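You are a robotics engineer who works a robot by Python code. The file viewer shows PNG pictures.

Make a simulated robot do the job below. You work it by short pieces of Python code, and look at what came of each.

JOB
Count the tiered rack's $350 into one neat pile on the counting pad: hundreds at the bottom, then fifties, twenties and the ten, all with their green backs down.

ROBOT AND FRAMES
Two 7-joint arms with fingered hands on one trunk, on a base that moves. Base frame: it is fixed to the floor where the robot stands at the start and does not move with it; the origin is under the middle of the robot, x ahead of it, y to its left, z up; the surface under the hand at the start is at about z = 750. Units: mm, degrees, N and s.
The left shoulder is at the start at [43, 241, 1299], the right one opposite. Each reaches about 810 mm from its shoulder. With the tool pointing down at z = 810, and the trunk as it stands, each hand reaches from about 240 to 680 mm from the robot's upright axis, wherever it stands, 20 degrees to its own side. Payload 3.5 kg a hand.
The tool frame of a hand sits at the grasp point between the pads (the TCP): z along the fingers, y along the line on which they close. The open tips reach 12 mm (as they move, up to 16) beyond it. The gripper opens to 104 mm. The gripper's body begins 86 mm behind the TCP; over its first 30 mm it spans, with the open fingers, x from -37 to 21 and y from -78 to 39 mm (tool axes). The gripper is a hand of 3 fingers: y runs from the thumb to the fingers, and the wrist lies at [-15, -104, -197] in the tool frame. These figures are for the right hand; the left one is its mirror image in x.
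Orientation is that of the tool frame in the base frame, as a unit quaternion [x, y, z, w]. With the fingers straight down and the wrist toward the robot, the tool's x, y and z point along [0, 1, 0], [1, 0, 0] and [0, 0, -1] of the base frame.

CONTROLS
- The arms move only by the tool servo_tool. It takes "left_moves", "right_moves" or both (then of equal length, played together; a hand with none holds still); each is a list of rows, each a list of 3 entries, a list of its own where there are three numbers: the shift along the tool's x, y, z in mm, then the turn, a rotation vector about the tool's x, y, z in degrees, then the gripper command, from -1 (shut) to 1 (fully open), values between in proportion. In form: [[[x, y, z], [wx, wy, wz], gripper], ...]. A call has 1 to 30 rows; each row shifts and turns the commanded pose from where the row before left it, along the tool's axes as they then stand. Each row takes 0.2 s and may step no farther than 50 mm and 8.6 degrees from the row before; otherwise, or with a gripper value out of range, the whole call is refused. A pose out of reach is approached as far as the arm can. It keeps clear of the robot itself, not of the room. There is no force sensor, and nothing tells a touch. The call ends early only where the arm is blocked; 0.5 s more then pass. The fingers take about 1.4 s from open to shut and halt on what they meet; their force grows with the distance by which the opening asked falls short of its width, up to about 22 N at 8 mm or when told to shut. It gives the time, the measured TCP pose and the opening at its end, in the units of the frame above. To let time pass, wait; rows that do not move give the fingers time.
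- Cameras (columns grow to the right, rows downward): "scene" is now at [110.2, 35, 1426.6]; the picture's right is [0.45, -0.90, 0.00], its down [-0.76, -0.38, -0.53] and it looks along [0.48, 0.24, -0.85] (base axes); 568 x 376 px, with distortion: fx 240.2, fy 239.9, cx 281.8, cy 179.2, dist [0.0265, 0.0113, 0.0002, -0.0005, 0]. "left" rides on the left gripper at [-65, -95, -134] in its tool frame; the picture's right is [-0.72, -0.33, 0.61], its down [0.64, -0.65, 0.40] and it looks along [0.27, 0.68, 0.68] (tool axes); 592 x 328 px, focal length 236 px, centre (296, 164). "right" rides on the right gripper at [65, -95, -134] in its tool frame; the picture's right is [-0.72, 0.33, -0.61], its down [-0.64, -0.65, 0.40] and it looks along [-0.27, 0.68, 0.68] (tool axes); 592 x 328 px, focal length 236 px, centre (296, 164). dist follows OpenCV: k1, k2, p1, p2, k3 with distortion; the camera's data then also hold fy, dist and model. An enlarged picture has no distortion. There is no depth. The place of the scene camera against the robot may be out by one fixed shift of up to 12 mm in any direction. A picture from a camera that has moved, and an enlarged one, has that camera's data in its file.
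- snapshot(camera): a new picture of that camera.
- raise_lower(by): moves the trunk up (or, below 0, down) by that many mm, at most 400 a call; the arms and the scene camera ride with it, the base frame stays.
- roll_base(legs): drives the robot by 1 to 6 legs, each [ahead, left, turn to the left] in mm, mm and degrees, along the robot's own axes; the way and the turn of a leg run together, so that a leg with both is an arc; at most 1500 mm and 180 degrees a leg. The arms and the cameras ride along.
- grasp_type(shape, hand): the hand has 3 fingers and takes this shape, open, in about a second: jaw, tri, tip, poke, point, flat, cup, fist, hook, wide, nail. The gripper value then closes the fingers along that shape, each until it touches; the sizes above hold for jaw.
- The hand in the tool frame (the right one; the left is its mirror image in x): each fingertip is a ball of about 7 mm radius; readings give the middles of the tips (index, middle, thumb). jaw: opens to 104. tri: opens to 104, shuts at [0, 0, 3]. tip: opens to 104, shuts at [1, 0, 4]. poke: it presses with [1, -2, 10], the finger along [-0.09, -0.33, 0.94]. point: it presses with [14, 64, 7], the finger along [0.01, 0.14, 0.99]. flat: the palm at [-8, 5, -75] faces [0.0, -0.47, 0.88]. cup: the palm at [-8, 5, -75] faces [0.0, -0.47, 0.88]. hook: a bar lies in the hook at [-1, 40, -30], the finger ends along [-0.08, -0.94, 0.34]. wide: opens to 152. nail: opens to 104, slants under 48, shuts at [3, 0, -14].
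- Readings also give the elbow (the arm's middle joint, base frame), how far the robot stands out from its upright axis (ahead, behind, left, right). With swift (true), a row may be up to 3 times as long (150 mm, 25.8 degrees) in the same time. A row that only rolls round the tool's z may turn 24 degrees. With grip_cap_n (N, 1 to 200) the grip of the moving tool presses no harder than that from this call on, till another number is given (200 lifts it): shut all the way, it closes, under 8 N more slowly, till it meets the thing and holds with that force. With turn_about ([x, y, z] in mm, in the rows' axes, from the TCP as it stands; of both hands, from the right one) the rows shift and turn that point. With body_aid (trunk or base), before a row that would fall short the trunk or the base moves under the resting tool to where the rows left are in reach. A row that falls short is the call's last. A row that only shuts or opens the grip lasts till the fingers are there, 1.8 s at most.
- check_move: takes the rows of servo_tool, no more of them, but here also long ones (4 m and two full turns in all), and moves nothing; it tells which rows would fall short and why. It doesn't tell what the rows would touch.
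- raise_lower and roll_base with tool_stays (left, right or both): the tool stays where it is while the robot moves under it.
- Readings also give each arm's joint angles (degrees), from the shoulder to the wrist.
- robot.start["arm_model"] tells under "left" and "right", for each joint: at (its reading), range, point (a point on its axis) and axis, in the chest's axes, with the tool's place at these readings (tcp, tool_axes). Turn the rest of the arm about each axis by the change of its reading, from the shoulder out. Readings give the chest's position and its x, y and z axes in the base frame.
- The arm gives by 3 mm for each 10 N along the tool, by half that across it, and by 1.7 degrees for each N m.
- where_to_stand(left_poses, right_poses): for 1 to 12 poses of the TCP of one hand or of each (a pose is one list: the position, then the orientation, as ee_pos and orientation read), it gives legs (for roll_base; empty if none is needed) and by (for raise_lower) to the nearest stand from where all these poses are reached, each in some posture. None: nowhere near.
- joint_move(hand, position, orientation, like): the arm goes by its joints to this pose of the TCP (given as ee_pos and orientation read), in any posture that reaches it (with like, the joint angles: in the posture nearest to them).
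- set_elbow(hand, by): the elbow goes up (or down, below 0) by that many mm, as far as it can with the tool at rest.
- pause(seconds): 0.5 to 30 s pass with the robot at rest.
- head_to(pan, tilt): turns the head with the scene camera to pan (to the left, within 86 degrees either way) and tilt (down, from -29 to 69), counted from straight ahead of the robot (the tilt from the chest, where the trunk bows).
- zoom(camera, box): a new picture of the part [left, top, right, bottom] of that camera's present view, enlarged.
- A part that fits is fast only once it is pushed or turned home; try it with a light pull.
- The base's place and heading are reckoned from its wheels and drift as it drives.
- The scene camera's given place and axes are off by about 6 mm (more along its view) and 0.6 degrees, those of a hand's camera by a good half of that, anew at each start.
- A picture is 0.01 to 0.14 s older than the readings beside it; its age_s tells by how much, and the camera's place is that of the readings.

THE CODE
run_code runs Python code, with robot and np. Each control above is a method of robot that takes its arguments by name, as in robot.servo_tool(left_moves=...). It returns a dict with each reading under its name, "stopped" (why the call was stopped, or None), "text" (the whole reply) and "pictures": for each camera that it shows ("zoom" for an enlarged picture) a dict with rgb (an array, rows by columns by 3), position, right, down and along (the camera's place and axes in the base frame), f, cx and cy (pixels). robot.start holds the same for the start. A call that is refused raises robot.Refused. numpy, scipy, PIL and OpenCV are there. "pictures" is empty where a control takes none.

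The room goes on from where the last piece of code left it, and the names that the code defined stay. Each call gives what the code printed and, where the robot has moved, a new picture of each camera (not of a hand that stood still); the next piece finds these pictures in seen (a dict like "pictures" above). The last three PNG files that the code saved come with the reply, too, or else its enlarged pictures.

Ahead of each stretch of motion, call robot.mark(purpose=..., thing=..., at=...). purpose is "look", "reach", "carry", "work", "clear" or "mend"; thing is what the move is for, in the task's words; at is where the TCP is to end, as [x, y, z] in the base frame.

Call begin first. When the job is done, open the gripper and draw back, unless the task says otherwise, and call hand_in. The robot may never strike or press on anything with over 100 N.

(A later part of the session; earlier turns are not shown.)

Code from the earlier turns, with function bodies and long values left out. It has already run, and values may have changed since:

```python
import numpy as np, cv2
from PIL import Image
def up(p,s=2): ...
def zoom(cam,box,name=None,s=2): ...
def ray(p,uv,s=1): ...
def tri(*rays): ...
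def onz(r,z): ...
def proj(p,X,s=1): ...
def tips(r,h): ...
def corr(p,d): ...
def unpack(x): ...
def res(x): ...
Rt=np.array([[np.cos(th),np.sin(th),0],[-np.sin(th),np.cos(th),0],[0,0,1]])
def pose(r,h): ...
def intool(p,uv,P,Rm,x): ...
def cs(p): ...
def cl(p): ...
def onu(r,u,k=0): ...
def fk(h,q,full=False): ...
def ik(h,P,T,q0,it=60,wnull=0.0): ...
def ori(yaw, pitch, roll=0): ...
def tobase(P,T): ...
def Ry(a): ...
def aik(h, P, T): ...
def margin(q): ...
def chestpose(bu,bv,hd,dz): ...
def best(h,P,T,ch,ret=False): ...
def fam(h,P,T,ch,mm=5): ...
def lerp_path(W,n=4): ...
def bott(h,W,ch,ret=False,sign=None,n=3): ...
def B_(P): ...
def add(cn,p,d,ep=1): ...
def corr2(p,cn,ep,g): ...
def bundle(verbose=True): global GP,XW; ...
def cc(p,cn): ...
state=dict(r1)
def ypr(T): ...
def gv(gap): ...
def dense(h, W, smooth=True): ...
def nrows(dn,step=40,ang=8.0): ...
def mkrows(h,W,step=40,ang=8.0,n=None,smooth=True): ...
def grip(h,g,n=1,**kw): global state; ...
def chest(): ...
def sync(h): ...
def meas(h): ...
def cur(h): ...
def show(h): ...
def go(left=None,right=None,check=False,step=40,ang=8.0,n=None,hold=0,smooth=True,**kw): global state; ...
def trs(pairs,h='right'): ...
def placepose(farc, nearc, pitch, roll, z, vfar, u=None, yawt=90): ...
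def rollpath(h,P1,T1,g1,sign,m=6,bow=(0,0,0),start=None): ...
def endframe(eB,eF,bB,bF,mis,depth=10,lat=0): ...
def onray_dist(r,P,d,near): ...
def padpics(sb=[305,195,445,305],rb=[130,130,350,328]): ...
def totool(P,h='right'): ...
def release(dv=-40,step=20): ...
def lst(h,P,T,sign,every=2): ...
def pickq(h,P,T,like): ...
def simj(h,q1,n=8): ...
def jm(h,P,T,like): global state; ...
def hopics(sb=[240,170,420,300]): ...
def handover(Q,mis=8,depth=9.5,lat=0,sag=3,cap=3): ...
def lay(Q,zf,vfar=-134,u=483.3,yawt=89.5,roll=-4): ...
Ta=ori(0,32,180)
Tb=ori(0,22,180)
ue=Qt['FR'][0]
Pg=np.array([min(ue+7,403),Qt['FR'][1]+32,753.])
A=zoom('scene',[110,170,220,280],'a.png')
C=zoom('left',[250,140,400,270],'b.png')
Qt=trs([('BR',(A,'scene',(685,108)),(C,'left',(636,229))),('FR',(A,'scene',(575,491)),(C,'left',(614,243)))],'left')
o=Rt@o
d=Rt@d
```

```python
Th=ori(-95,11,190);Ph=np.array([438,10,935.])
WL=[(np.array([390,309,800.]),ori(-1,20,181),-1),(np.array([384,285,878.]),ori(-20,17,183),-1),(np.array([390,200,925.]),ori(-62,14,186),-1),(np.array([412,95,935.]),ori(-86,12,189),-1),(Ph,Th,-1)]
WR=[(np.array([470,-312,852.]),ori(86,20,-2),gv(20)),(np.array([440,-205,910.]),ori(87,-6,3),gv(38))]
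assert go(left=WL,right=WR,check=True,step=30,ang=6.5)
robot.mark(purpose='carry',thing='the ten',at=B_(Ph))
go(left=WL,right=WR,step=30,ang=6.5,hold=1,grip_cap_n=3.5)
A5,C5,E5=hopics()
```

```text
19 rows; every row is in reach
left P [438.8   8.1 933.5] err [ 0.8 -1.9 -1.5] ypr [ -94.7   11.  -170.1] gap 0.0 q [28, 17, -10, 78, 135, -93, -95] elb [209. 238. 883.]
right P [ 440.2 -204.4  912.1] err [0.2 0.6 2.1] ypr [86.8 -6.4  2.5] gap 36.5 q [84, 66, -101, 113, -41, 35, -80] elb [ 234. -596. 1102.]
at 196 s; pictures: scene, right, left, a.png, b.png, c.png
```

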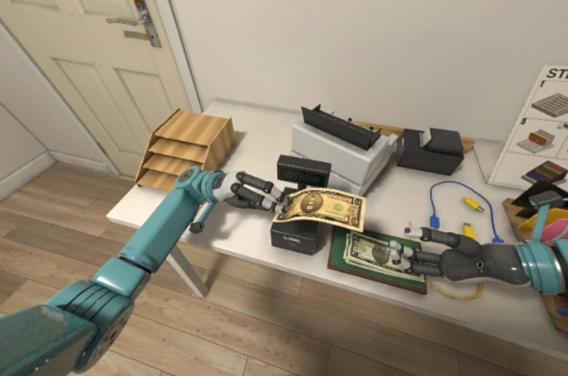

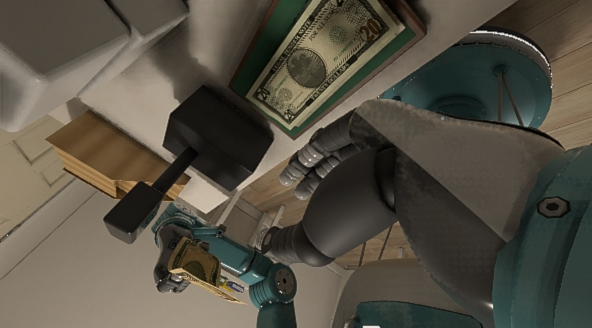

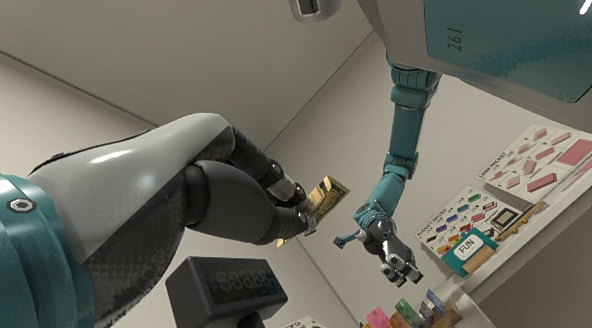

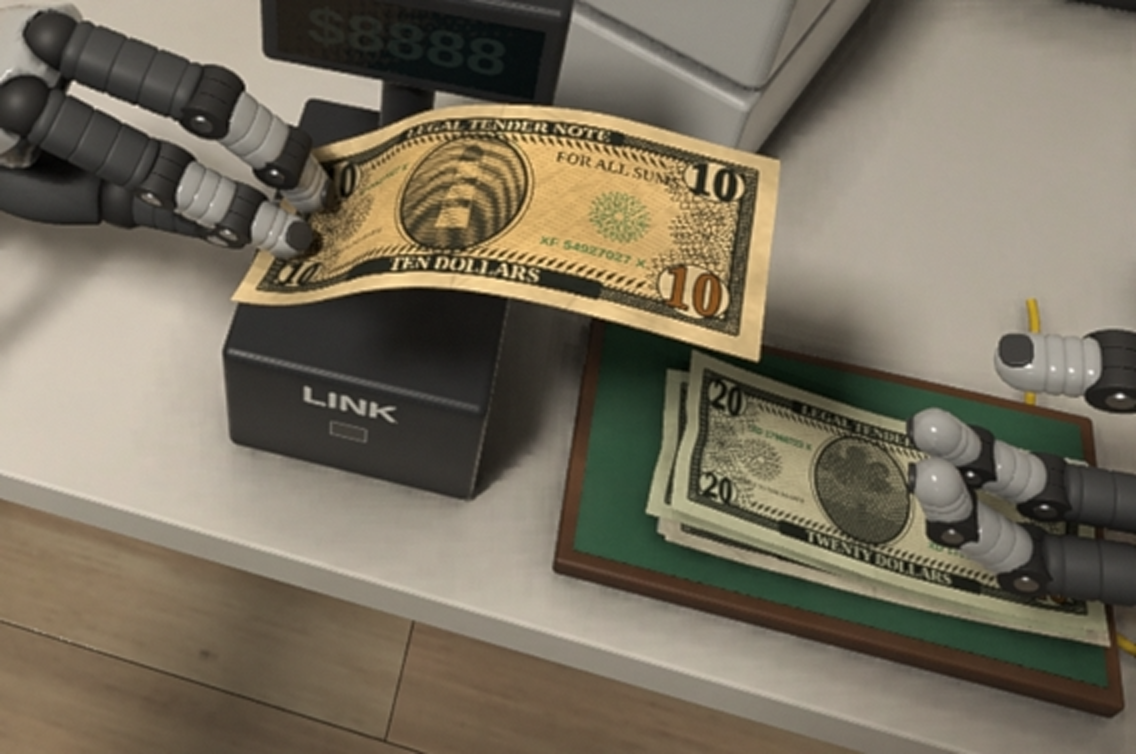

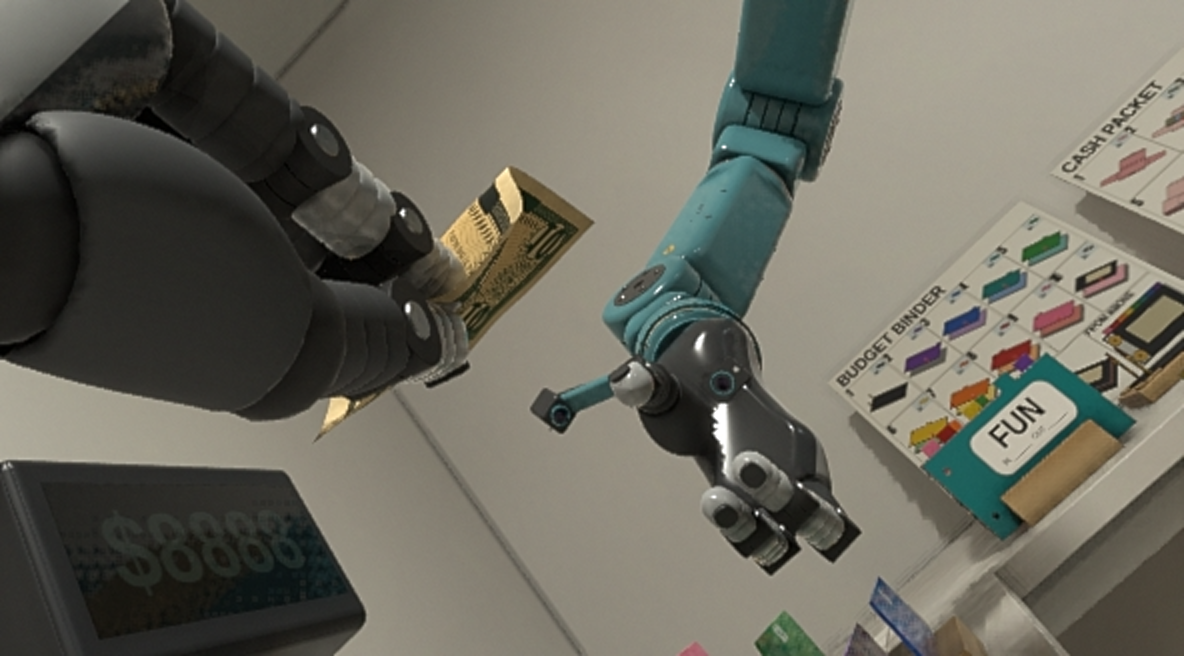

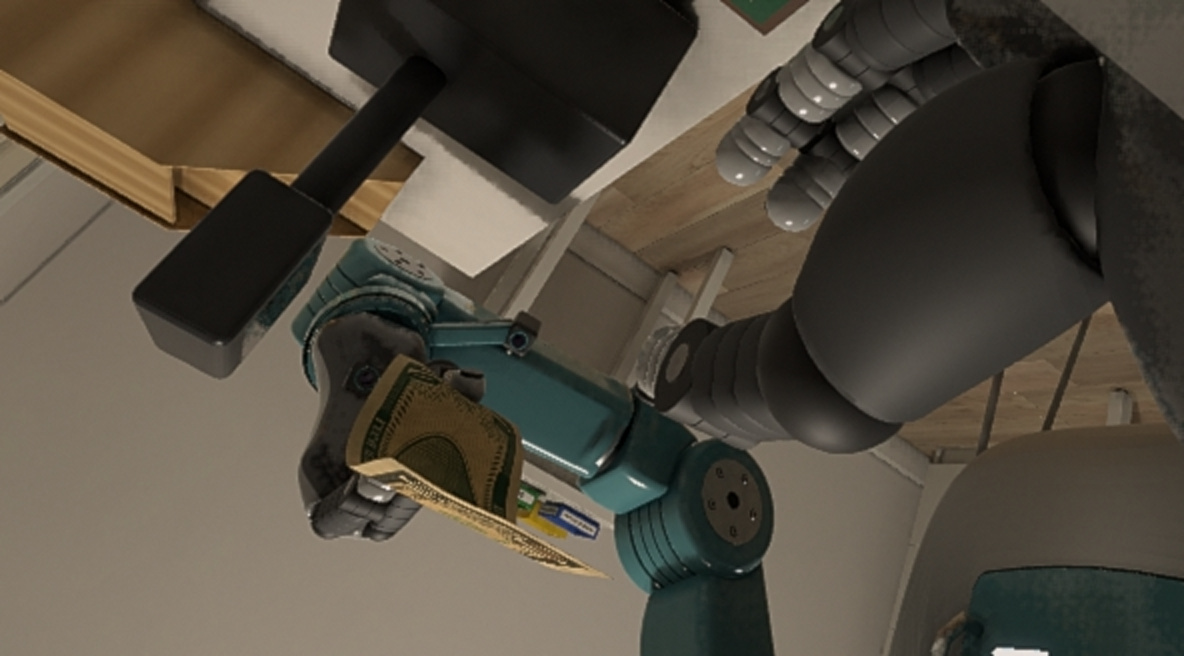

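```python
A5,C5,E5=zoom('scene',[240,170,420,300]),zoom('left',[240,130,460,310]),zoom('right',[132,130,352,328],'c.png')
Q=trs([('fB',(A5,'scene',(779,160)),(E5,'right',(391,458))),('fF',(A5,'scene',(760,359)),(E5,'right',(612,579)),(C5,'left',(594,221))),('nF',(A5,'scene',(232,299)),(C5,'left',(522,212))),('nB',(E5,'right',(401,354)),(C5,'left',(314,441))),('crestB',(A5,'scene',(520,104)),(E5,'right',(349,466)))])
```

```text
fB tool [ 23.  -47.8  81.2] [0.1 0.1] tab [ 469.4 -130.3  967.6]
fF tool [-43.7 -45.9  80.8] [0.6 1.1 1. ] tab [ 402.8 -127.1  968.6]
nF tool [-41.9  12.1 217.5] [0.7 0.7] tab [409.9  14.9 926.1]
nB tool [ 18.3  13.3 219. ] [1.2 1.2] tab [470.   13.5 922.4]
crestB tool [ 19.5 -40.6 154.6] [0.6 0.6] tab [469.7 -56.5 968.7]
at 196 s; pictures: c.png
```

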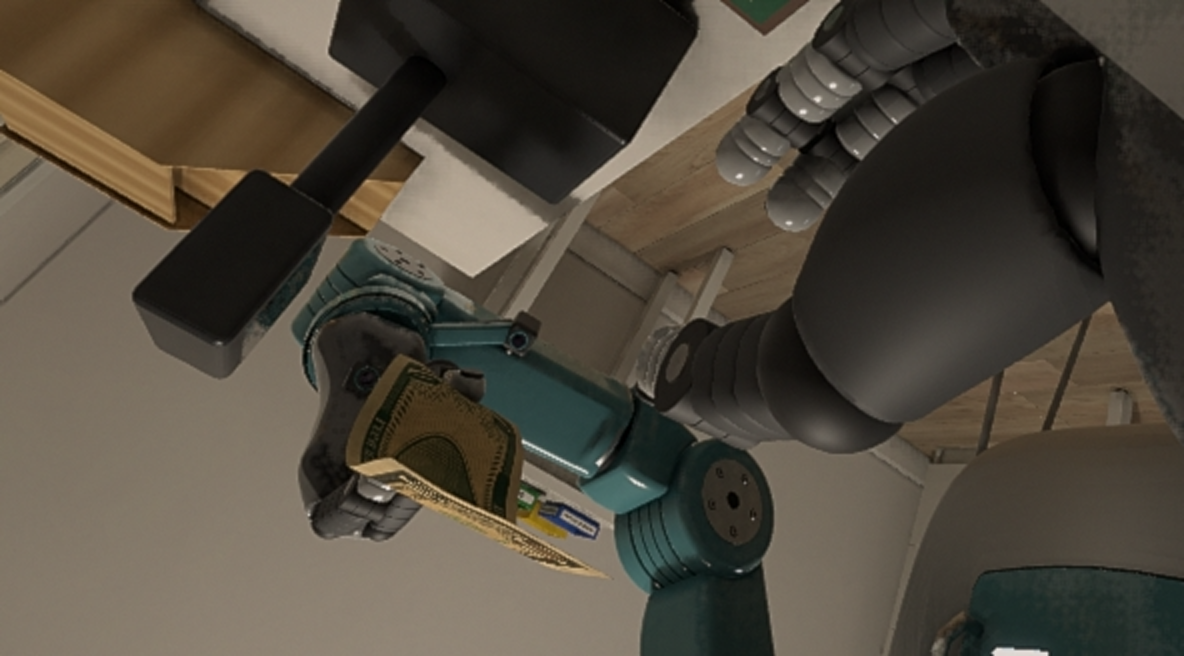

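```python
d=np.array([0.035,0.996,0.08])*40
Pg,Tg,zb=endframe(Q['fB'],Q['fF'],Q['fB']+d,Q['fF']+d,10,9.5,-1);Pg=Pg+Tg@[0,2,0];print(Pg,ypr(Tg))
W=[(Pg-zb*36+[0,0,-3],Tg,gv(36)),(Pg-zb*18,Tg,gv(32)),(Pg,Tg,gv(24))]
assert go(right=W,check=True)
robot.mark(purpose='reach',thing='the free end of the ten in the left hand',at=B_(Pg))
go(right=W,step=20,grip_cap_n=3,hold=1)
grip('right',-1,2,grip_cap_n=3)
A6,C6,E6=hopics()
```

```text
[ 435.3 -124.   965.8] [87.3  5.4  0.9]
3 rows; every row is in reach
right P [ 435.6 -122.7  966.3] err [0.3 1.4 0.5] ypr [87.   5.2  0.4] gap 25.7 q [110, 52, -114, 124, -69, 29, -33] elb [ 298. -552. 1170.]
right P [ 435.6 -122.9  966.2] err [0.3 1.2 0.4] ypr [87.   5.2  0.4] gap 0.0 q [110, 52, -114, 124, -69, 29, -33] elb [ 298. -552. 1170.]
[[7.5, 4.2, 4.3], [-11.4, 1.7, 4.7], [0.1, -6.9, 5.7]] None
at 200 s; pictures: scene, right, a.png, b.png, c.png
```

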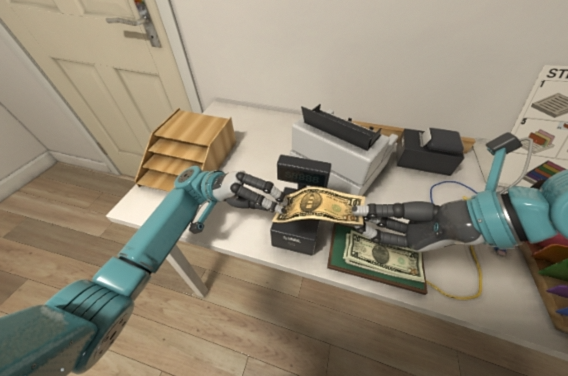

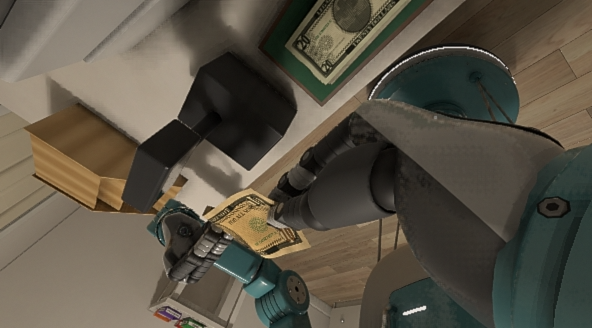

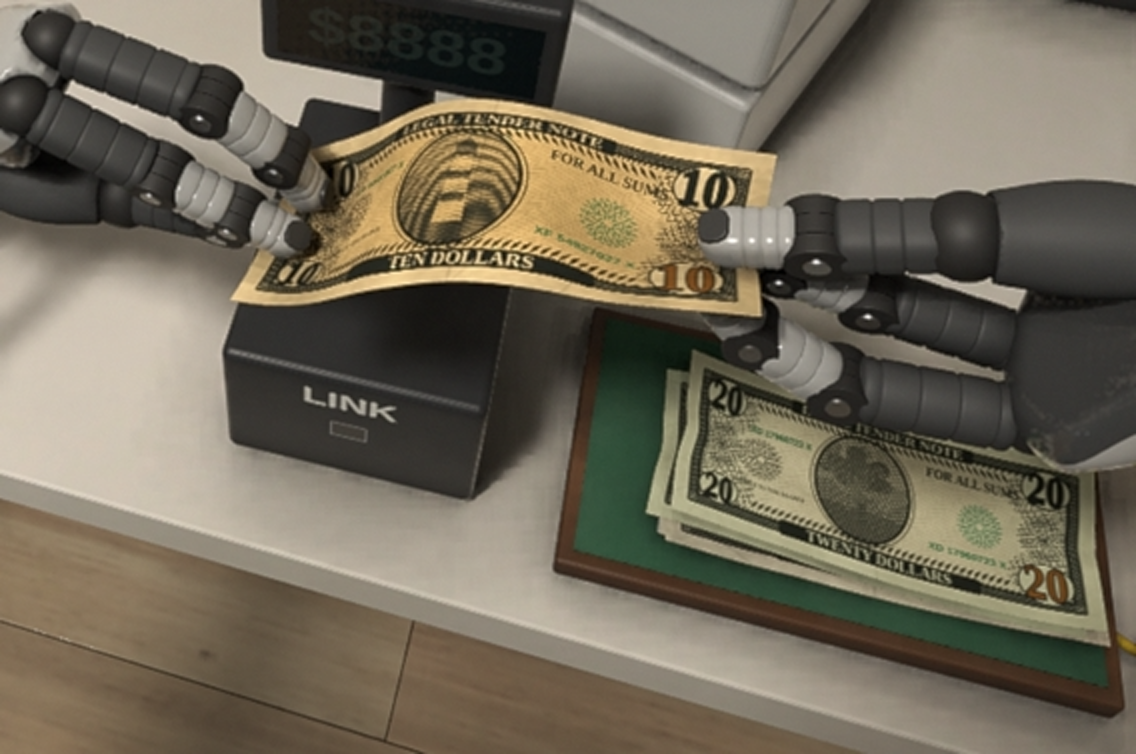

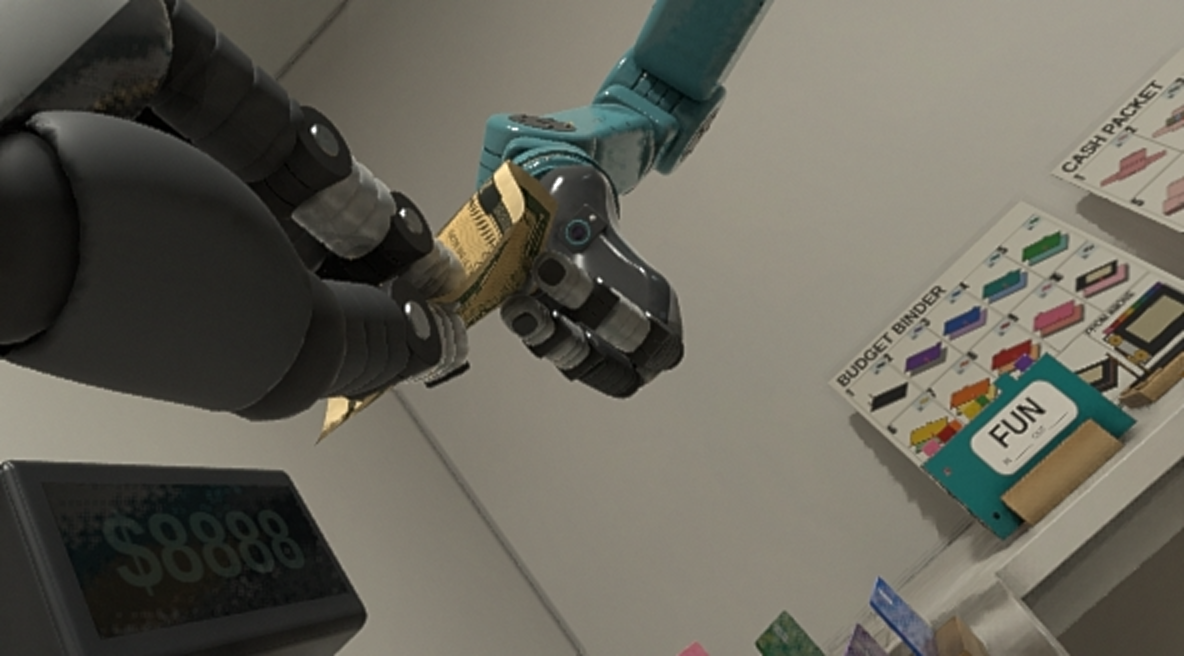

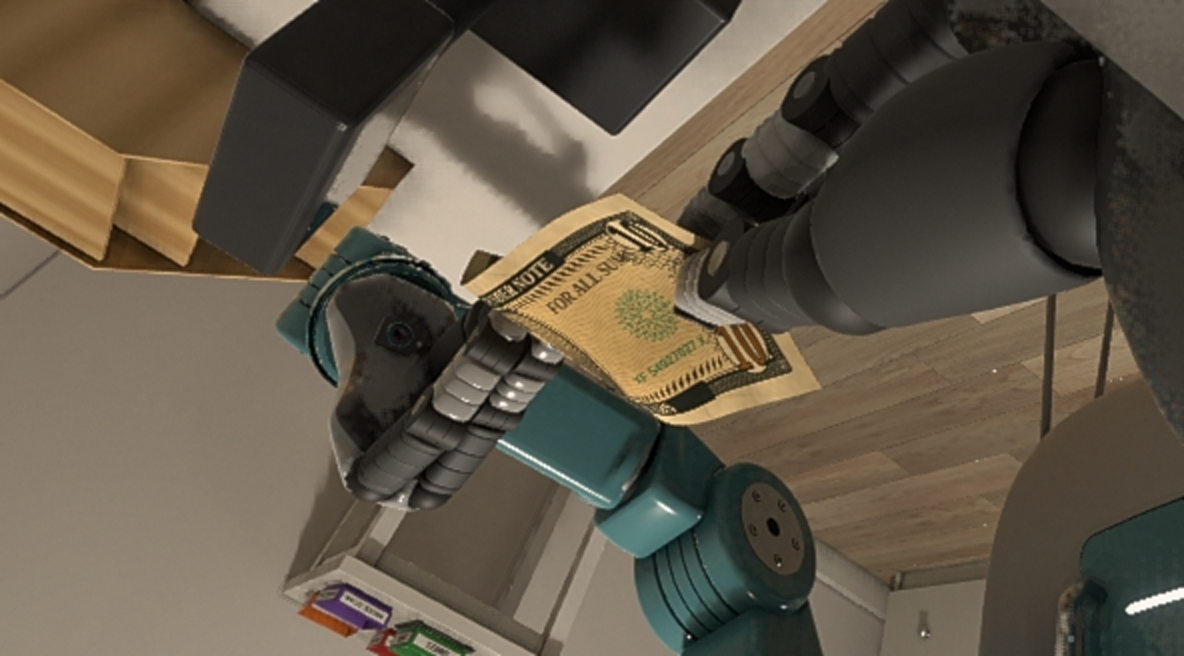

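```python
PL,TL=cur('left');PR,TR=cur('right')
WL=[(PL+[2,48,-4],TL,gv(26)),(np.array([395,95,895.]),ori(-80,18,185),gv(30)),(np.array([345,75,812.]),ori(-62,28,180),gv(34))]
WR=[(np.array([444,-160,955.]),ori(87,5,0),-1),(np.array([464,-210,920.]),ori(87,8,-1),-1),(np.array([482,-270,852.]),ori(87,14,-3),-1)]
assert go(left=WL,right=WR,check=True,step=30,ang=7)
robot.mark(purpose='carry',thing='the ten',at=B_(np.array([484,-283,799.])))
grip('left',gv(24),1)
go(left=WL[:1],step=25)
go(left=WL[1:],right=WR,step=24,ang=7,hold=1)
A7,E7=padpics()
```

```text
8 rows; every row is in reach
left P [438.8   8.5 933.5] err [ 0.8 -1.5 -1.5] ypr [ -94.5   11.  -170. ] gap 22.6 q [28, 17, -10, 78, 135, -93, -95] elb [210. 235. 879.]
[[-6.2, 19.4, 3.9], [10.9, 18.8, 3.8], [-0.3, -20.3, 3.5]] None
left P [440.4  56.7 930. ] err [ 0.4 -1.3 -1. ] ypr [ -94.4   11.1 -169.9] gap 24.3 q [29, 22, -8, 74, 139, -99, -96] elb [213. 260. 891.]
left P [346.9  73.9 812.6] err [ 1.9 -1.1  0.6] ypr [ -61.9   28.1 -180. ] gap 32.4 q [-18, 21, 8, 107, 127, -66, -105] elb [-16. 262. 885.]
right P [ 483.5 -269.5  851.4] err [ 1.5  0.5 -0.6] ypr [86.5 13.7 -3.5] gap 0.0 q [95, 63, -112, 104, -60, 39, -70] elb [ 251. -585. 1118.]
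at 205 s; pictures: scene, right, left, a.png, b.png
```

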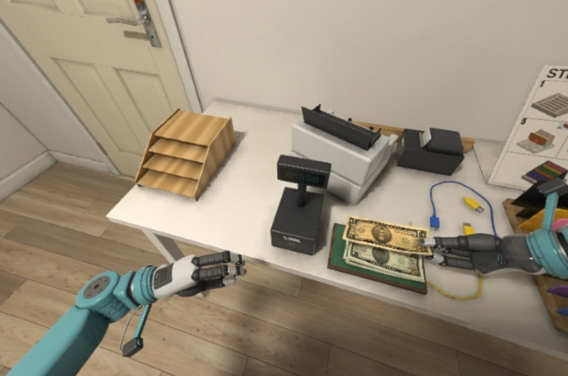

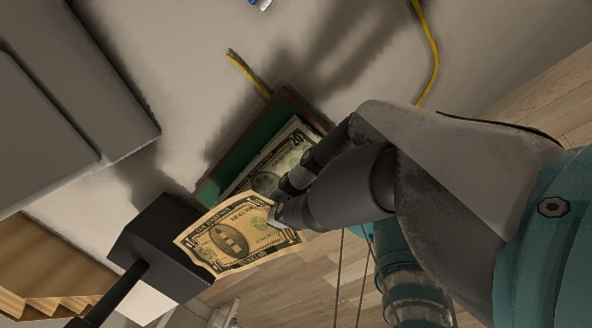

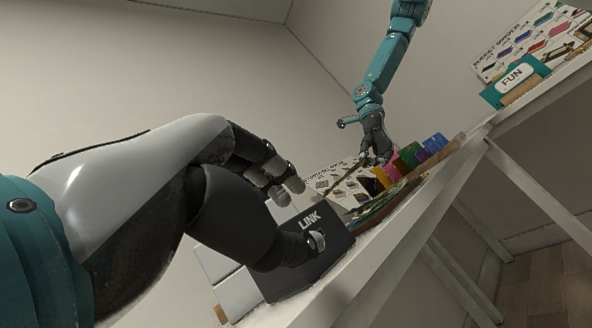

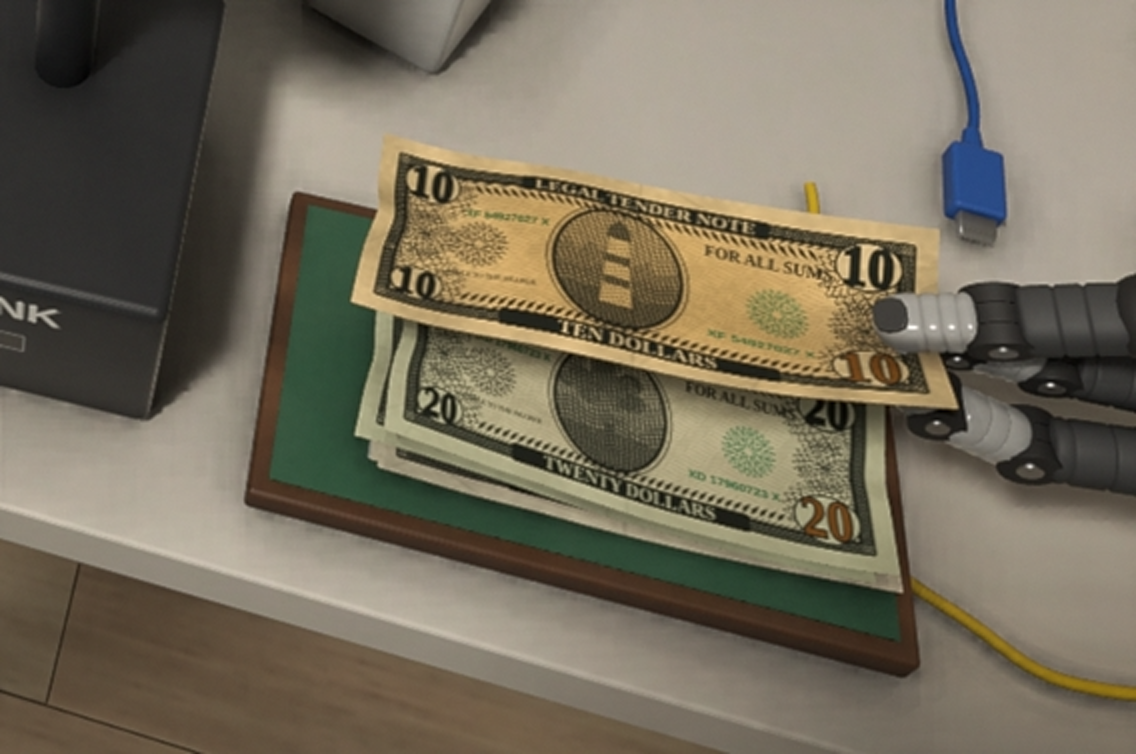

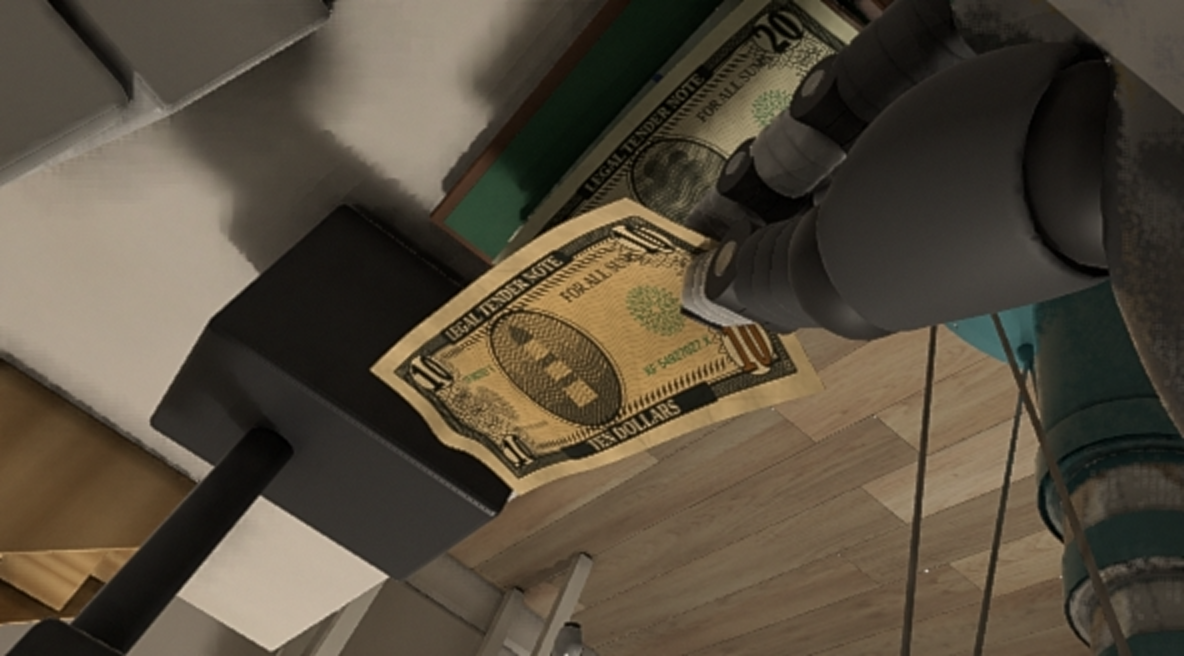

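```python
Q=trs([('farB',(A7,'scene',(386,135)),(E7,'right',(371,369))),('farF',(A7,'scene',(351,302)),(E7,'right',(517,496))),('nearB',(A7,'scene',(937,228)),(E7,'right',(627,197))),('nearF',(A7,'scene',(959,409)),(E7,'right',(822,389)))])
def side(name='c.png',box=[320,155,430,245],rot=-34):
    p=robot.zoom(camera='left',box=box)['pictures']['zoom']
    im=Image.fromarray(up(p,2)).rotate(rot,resample=Image.BICUBIC)
    a=np.clip((np.asarray(im)/255.)**0.7*1.25,0,1)
    Image.fromarray((a*255).astype(np.uint8)).save(name);return p
S7=side()
```

```text
farB tool [ 32.8 -18.2 149.5] [0. 0.] tab [ 524.4 -121.7  835.6]
farF tool [-31.1 -26.2 150.4] [0.6 0.6] tab [ 460.3 -115.9  839.4]
nearB tool [29.5 -9.8 -4.7] [0.2 0.2] tab [ 512.2 -273.1  863.8]
nearF tool [-28.2 -16.4  -5.1] [1.4 1.4] tab [ 454.3 -269.2  866.9]
at 205 s; pictures: c.png
```

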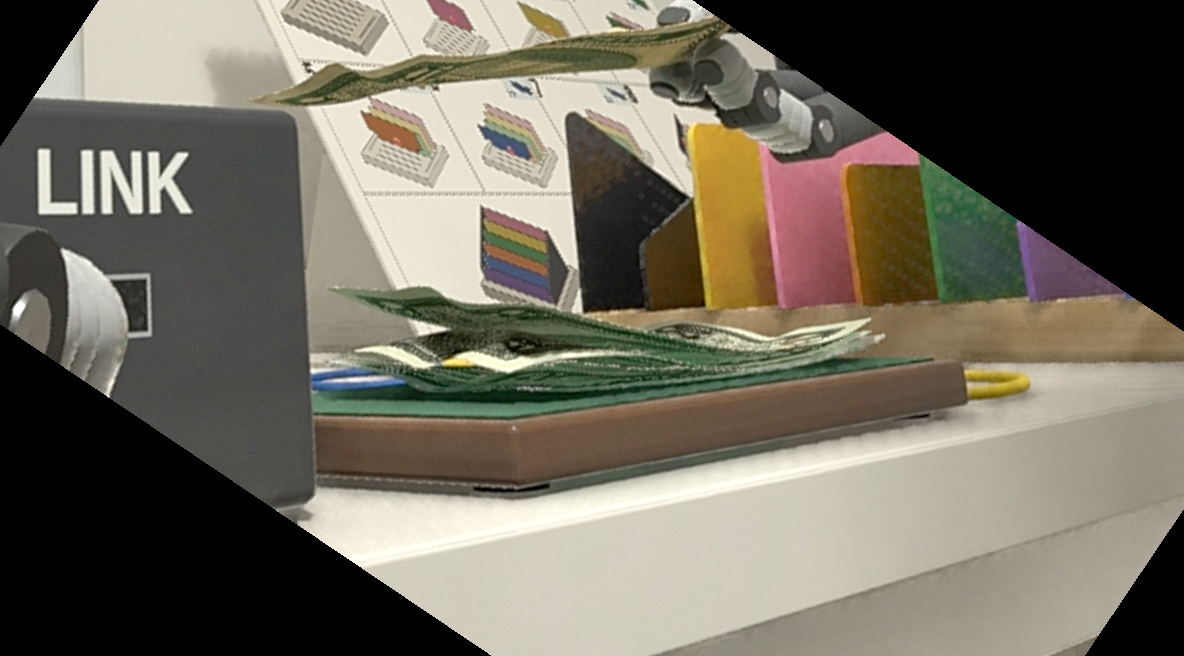

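```python
lay(Q,zf=798.5,vfar=-136.5,u=482.5,yawt=90.6)
A8,E8=padpics();S8=side()
```

```text
[ 483.9 -285.8  812.5] [90.3 17.  -4. ] far z 788.0280268932703
right P [ 484.9 -284.5  799.4] err [1.3 0.8 0.9] ypr [90.  30.  -4.3] gap 0.0 q [101, 55, -123, 102, -77, 41, -57] elb [ 284. -564. 1134.]
at 206 s; pictures: scene, right, a.png, b.png, c.png
```

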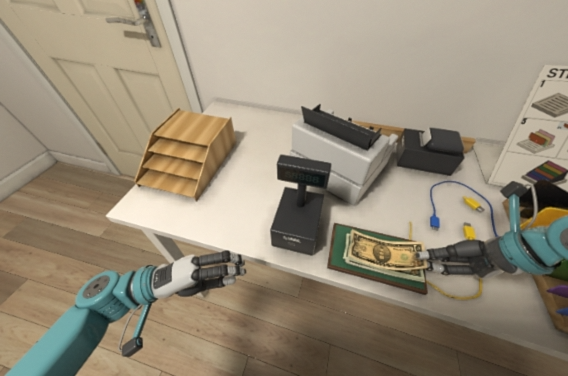

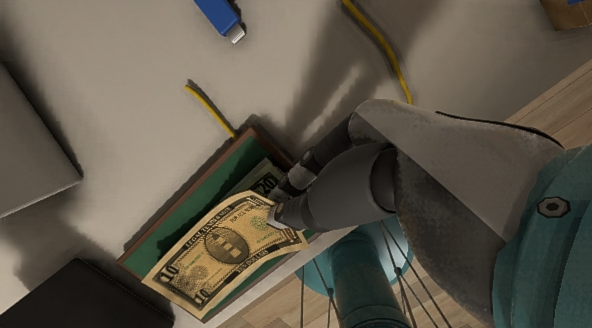

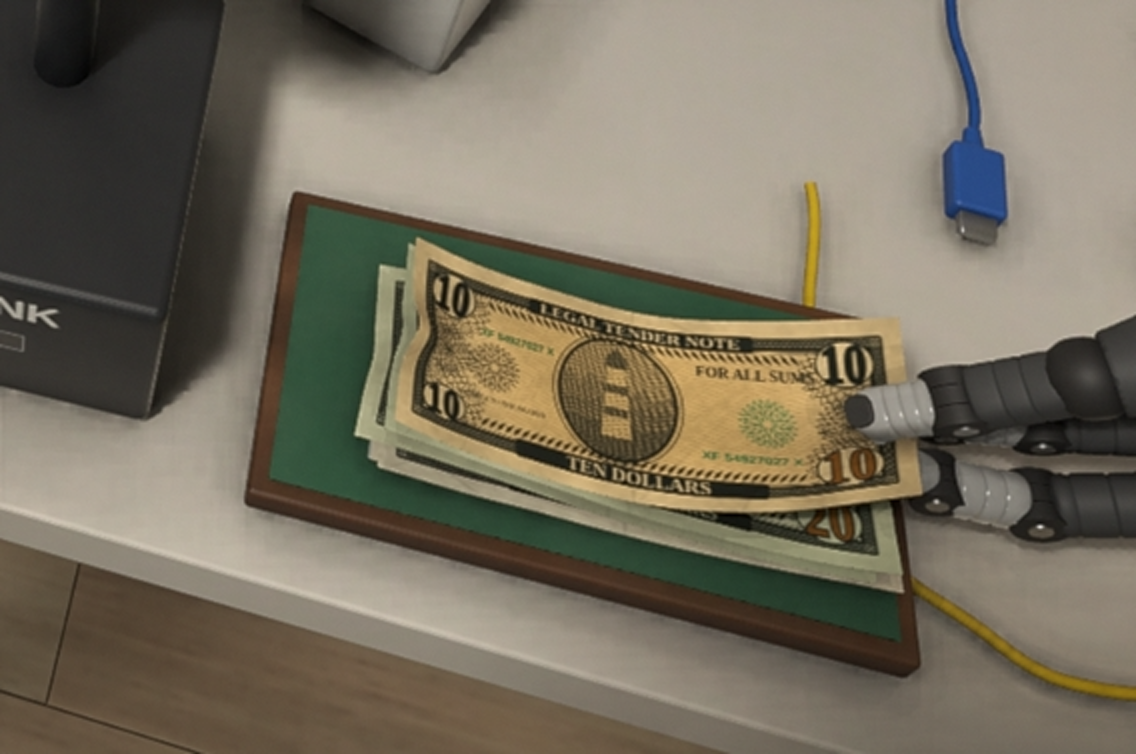

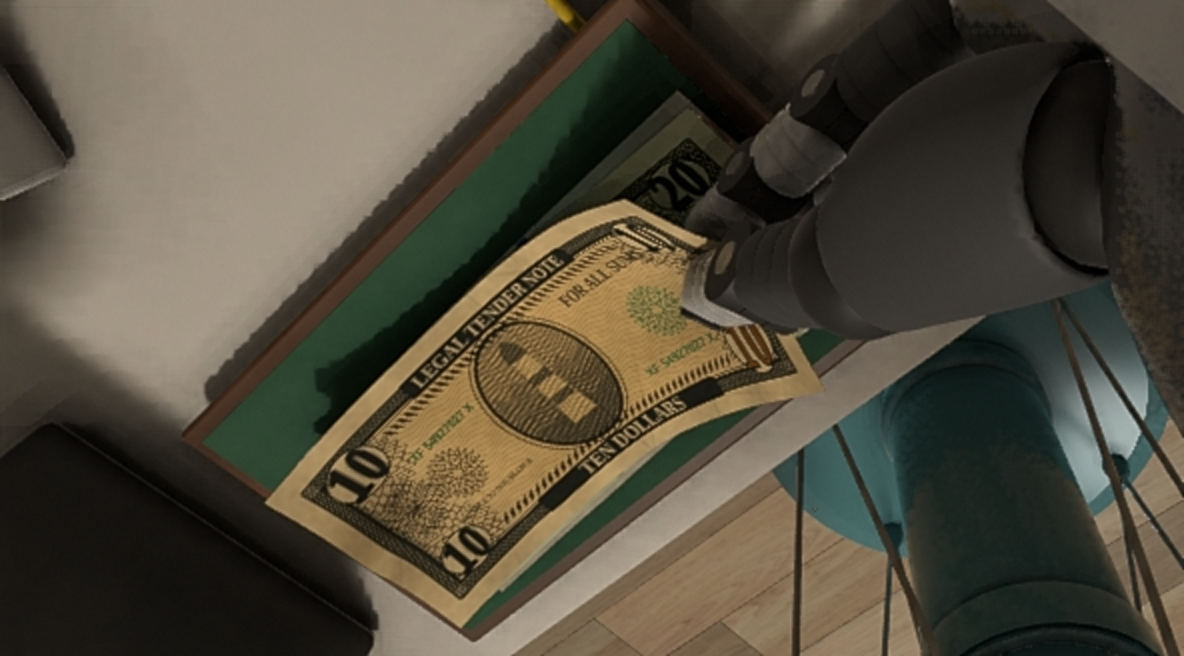

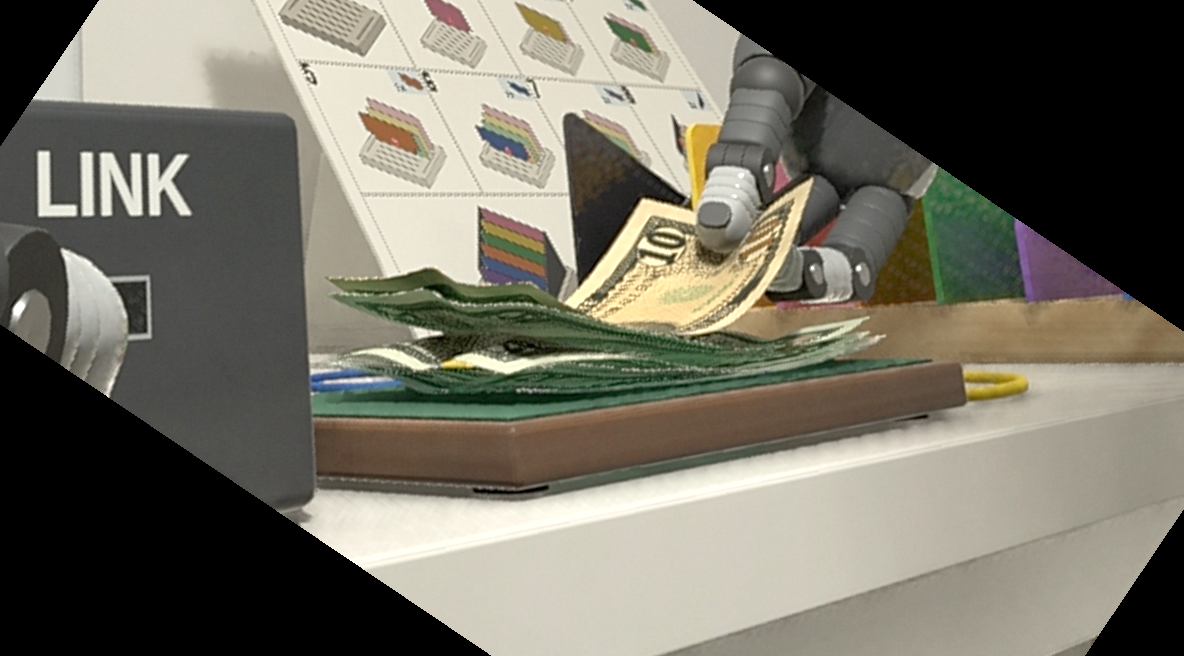

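```python
Q=trs([('farB',(A8,'scene',(417,237)),(E8,'right',(266,503))),('farF',(A8,'scene',(396,419)),(E8,'right',(459,627))),('nearB',(A8,'scene',(900,318)),(E8,'right',(627,198))),('nearF',(A8,'scene',(921,494)),(E8,'right',(823,391))),('portrait',(A8,'scene',(617,399)),(E8,'right',(548,382)))])
```

```text
farB tool [ 36.8 -63.3 127.8] [0.2 0.2] tab [ 516.7 -140.9  792.7]
farF tool [-27.4 -65.9 130.7] [0.3 0.3] tab [ 452.5 -139.5  789.3]
nearB tool [30.1 -9.  -5.4] [0.5 0.5] tab [ 514.2 -283.6  811.8]
nearF tool [-27.9 -15.8  -4.8] [0.7 0.7] tab [ 455.9 -281.9  813.6]
portrait tool [  1.5 -16.1  76.9] [0.5 0.5] tab [ 485.1 -209.8  775. ]
at 206 s; pictures: none, as the robot has not moved
```

```python
P,T=cur('right')
robot.mark(purpose='clear',thing='the ten on the pile',at=B_(P+[0,-42,8]))
W=[(P+[-1,0.5,4],T,-1),(P+[-1,0.5,8],T,gv(11))]
go(right=W,step=4.3,hold=1,smooth=False)
go(right=[(P+[-1,-42,8],T,gv(11))],step=14,hold=1)
A8,E8=padpics(rb=[90,130,310,328]);S8=side()
```

```text
right P [ 483.3 -282.8  806.1] err [ 0.7  2.  -0.4] ypr [90.  29.9 -4.3] gap 10.6 q [102, 56, -122, 104, -77, 42, -56] elb [ 281. -565. 1138.]
right P [ 482.9 -325.9  807.1] err [0.3 1.5 0.6] ypr [90.  30.  -4.3] gap 10.6 q [101, 61, -121, 101, -74, 45, -66] elb [ 262. -580. 1136.]
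at 209 s; pictures: scene, right, a.png, b.png, c.png
```

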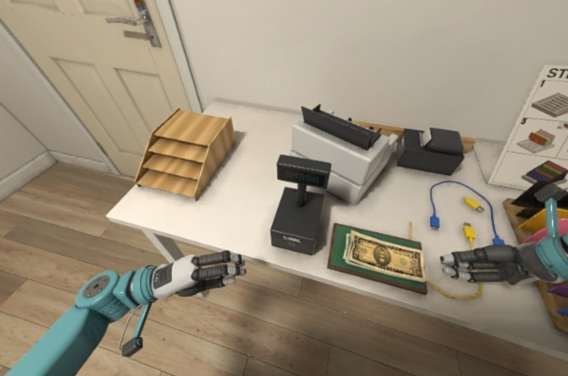

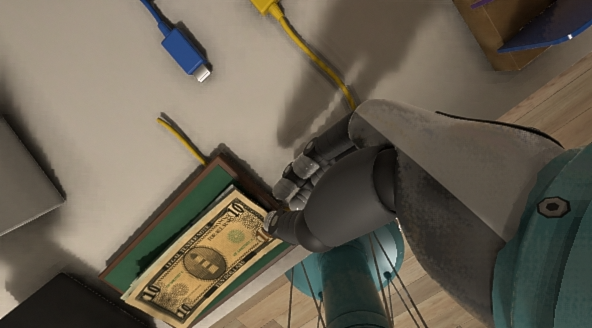

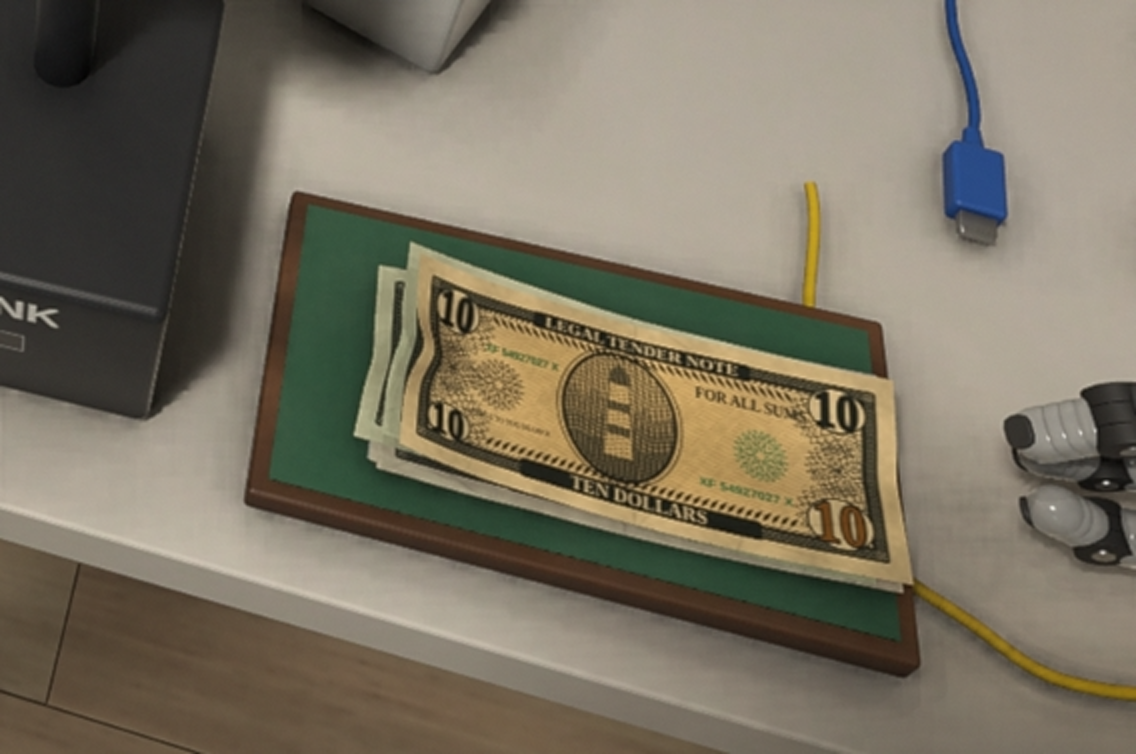

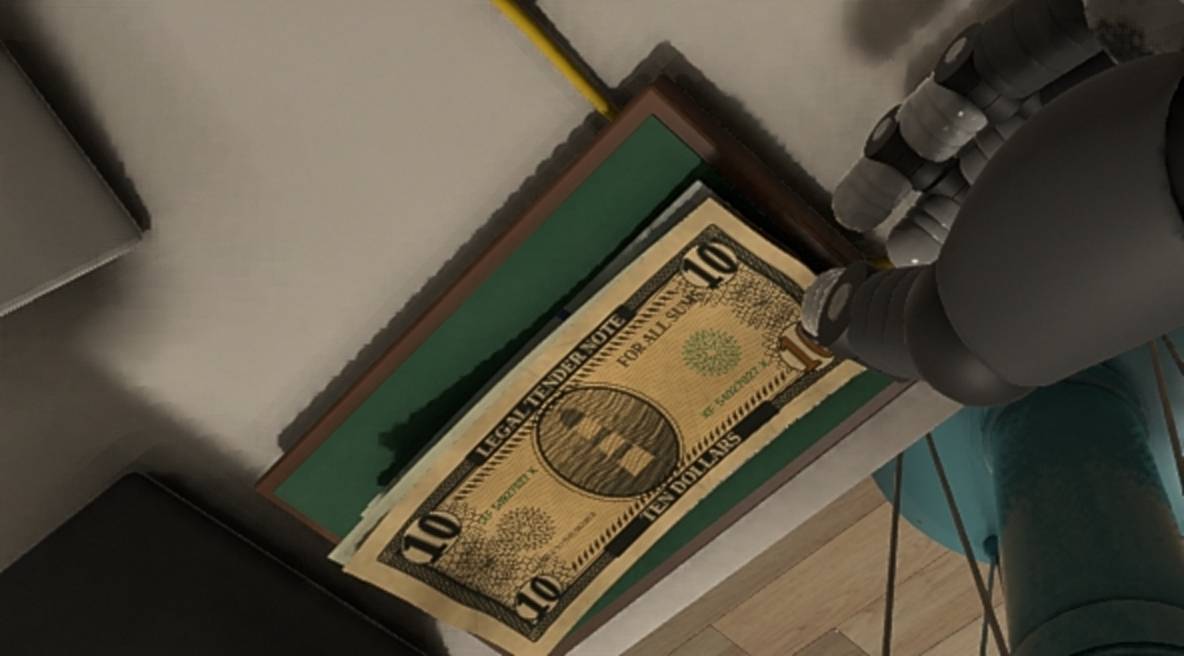

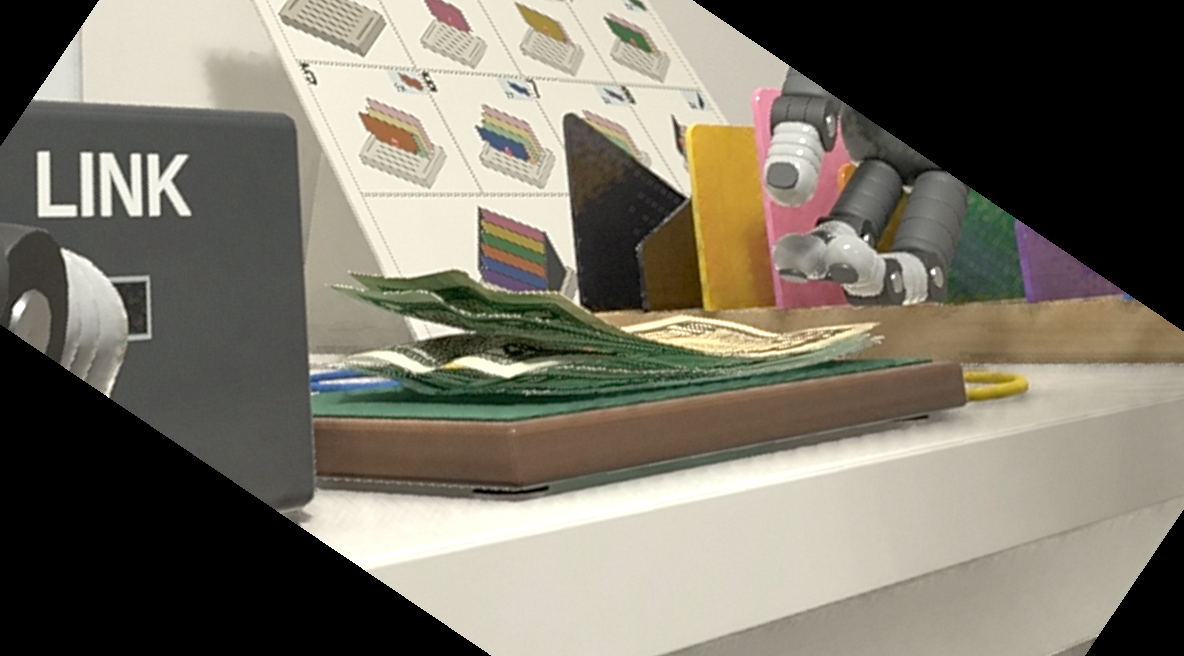

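```python
Q=trs([('10 farB',(A8,'scene',(422,252)),(E8,'right',(343,568))),('20 farB',(A8,'scene',(411,242)),(E8,'right',(329,555))),('10 nearB',(A8,'scene',(892,381)),(E8,'right',(709,196))),('portrait',(A8,'scene',(619,416)),(E8,'right',(609,441)))])
Tpz=ori(88,50,0)
W=[(np.array([483,-300,822.]),ori(89,35,-3),gv(11)),(np.array([483.5,-215,828.]),ori(88,46,-1),gv(11)),(np.array([483.5,-160,814.]),Tpz,gv(11)),(np.array([483.5,-158,786.]),Tpz,gv(11))]
print(go(right=W,check=True,step=20))
tp=np.array(state['right_fingertips']);print(tp, tp@Tpz.T)
S=robot.zoom(camera='left',box=[335,195,385,240])['pictures']['zoom']
im=Image.fromarray(up(S,2)).rotate(-34,resample=Image.BICUBIC);a=np.clip((np.asarray(im)/255.)**0.6*1.3,0,1);Image.fromarray((a*255).astype(np.uint8)).save('c.png')
```

```text
10 farB tool [ 33.6 -77.4 165.4] [0.5 0.5] tab [ 510.4 -142.7  793.6]
20 farB tool [ 38.4 -76.1 169.8] [0.5 0.5] tab [ 515.3 -139.3  790.5]
10 nearB tool [29.2 13.  41.8] [0.2 0.2] tab [ 512.9 -295.   776.9]
portrait tool [ -0.4 -26.9 116.7] [0.1 0.1] tab [ 480.4 -211.4  772.1]
11 rows; every row is in reach
True
[[  6.   12.4   3.6]
 [-11.   11.6   4.6]
 [ -0.4 -14.1   3.3]] [[  5.7  -7.4 -10.7]
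 [-11.2  -5.5 -11. ]
 [  0.1  12.9   6.5]]
at 209 s; pictures: scene, c.png
```

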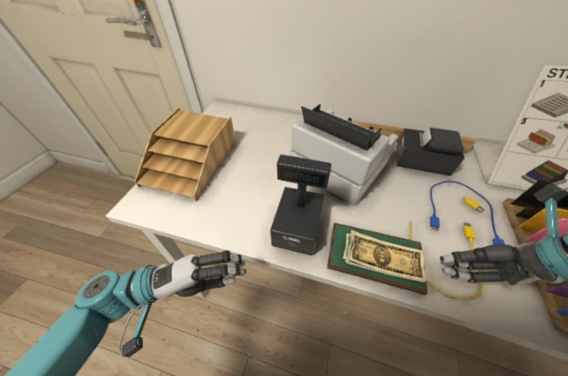

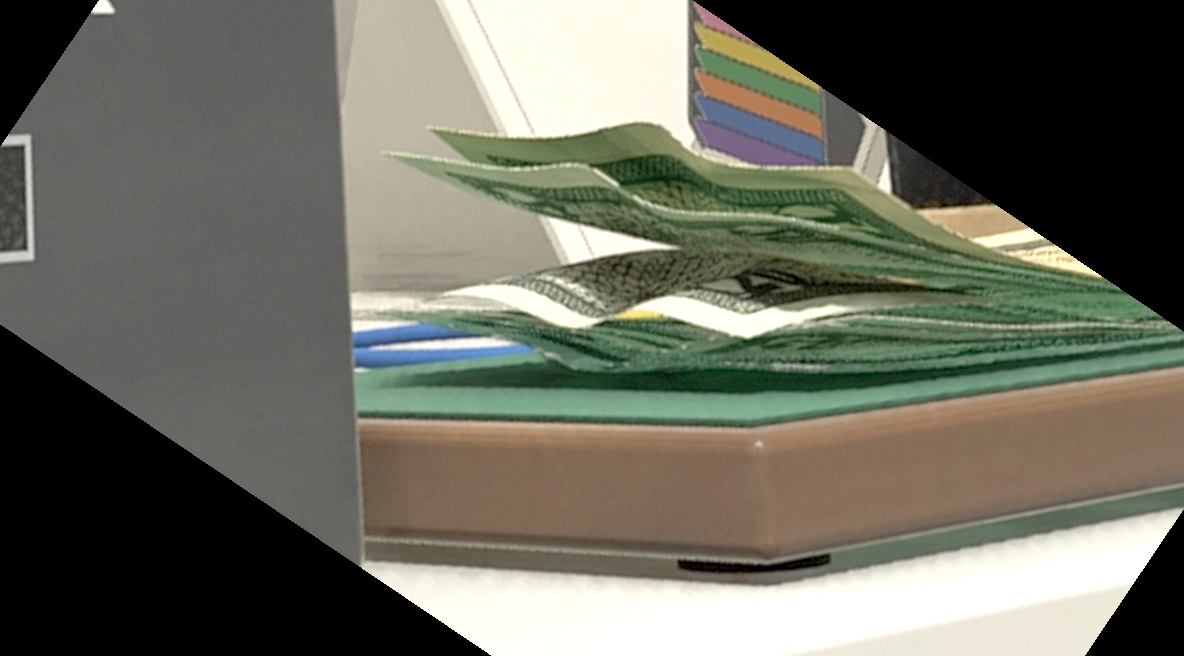

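```python
W=[(np.array([483,-300,822.]),ori(89,35,-3),gv(11)),(np.array([483.5,-215,829.]),ori(88,46,-1),gv(11)),(np.array([483.5,-158,817.]),Tpz,gv(11))]
robot.mark(purpose='work',thing='press the pile flat',at=B_(np.array([483.5,-155.5,785.5])))
go(right=W,step=26,ang=5)
go(right=[(np.array([483.5,-155.5,805.]),Tpz,gv(11)),(np.array([483.5,-155.5,785.5]),Tpz,gv(11))],step=5.5,hold=3)
print((Rt@tips(state,'right').T).T)
A9,E9=padpics(rb=[150,60,370,280]);S9=side(box=[330,170,410,245])
```

```text
right P [ 483.5 -156.   818.6] err [-0.   2.   1.6] ypr [87.4 49.9 -0.3] gap 10.6 q [108, 24, -122, 102, -88, 57, -13] elb [ 379. -431. 1175.]
right P [ 484.2 -154.6  788.3] err [0.7 0.9 2.8] ypr [87.5 49.9 -0.3] gap 10.6 q [104, 22, -123, 99, -91, 55, -12] elb [ 381. -423. 1153.]
[[ 490.  -162.   777.6]
 [ 473.2 -160.5  778.8]
 [ 484.3 -141.7  794.9]]
at 213 s; pictures: scene, right, a.png, b.png, c.png
```

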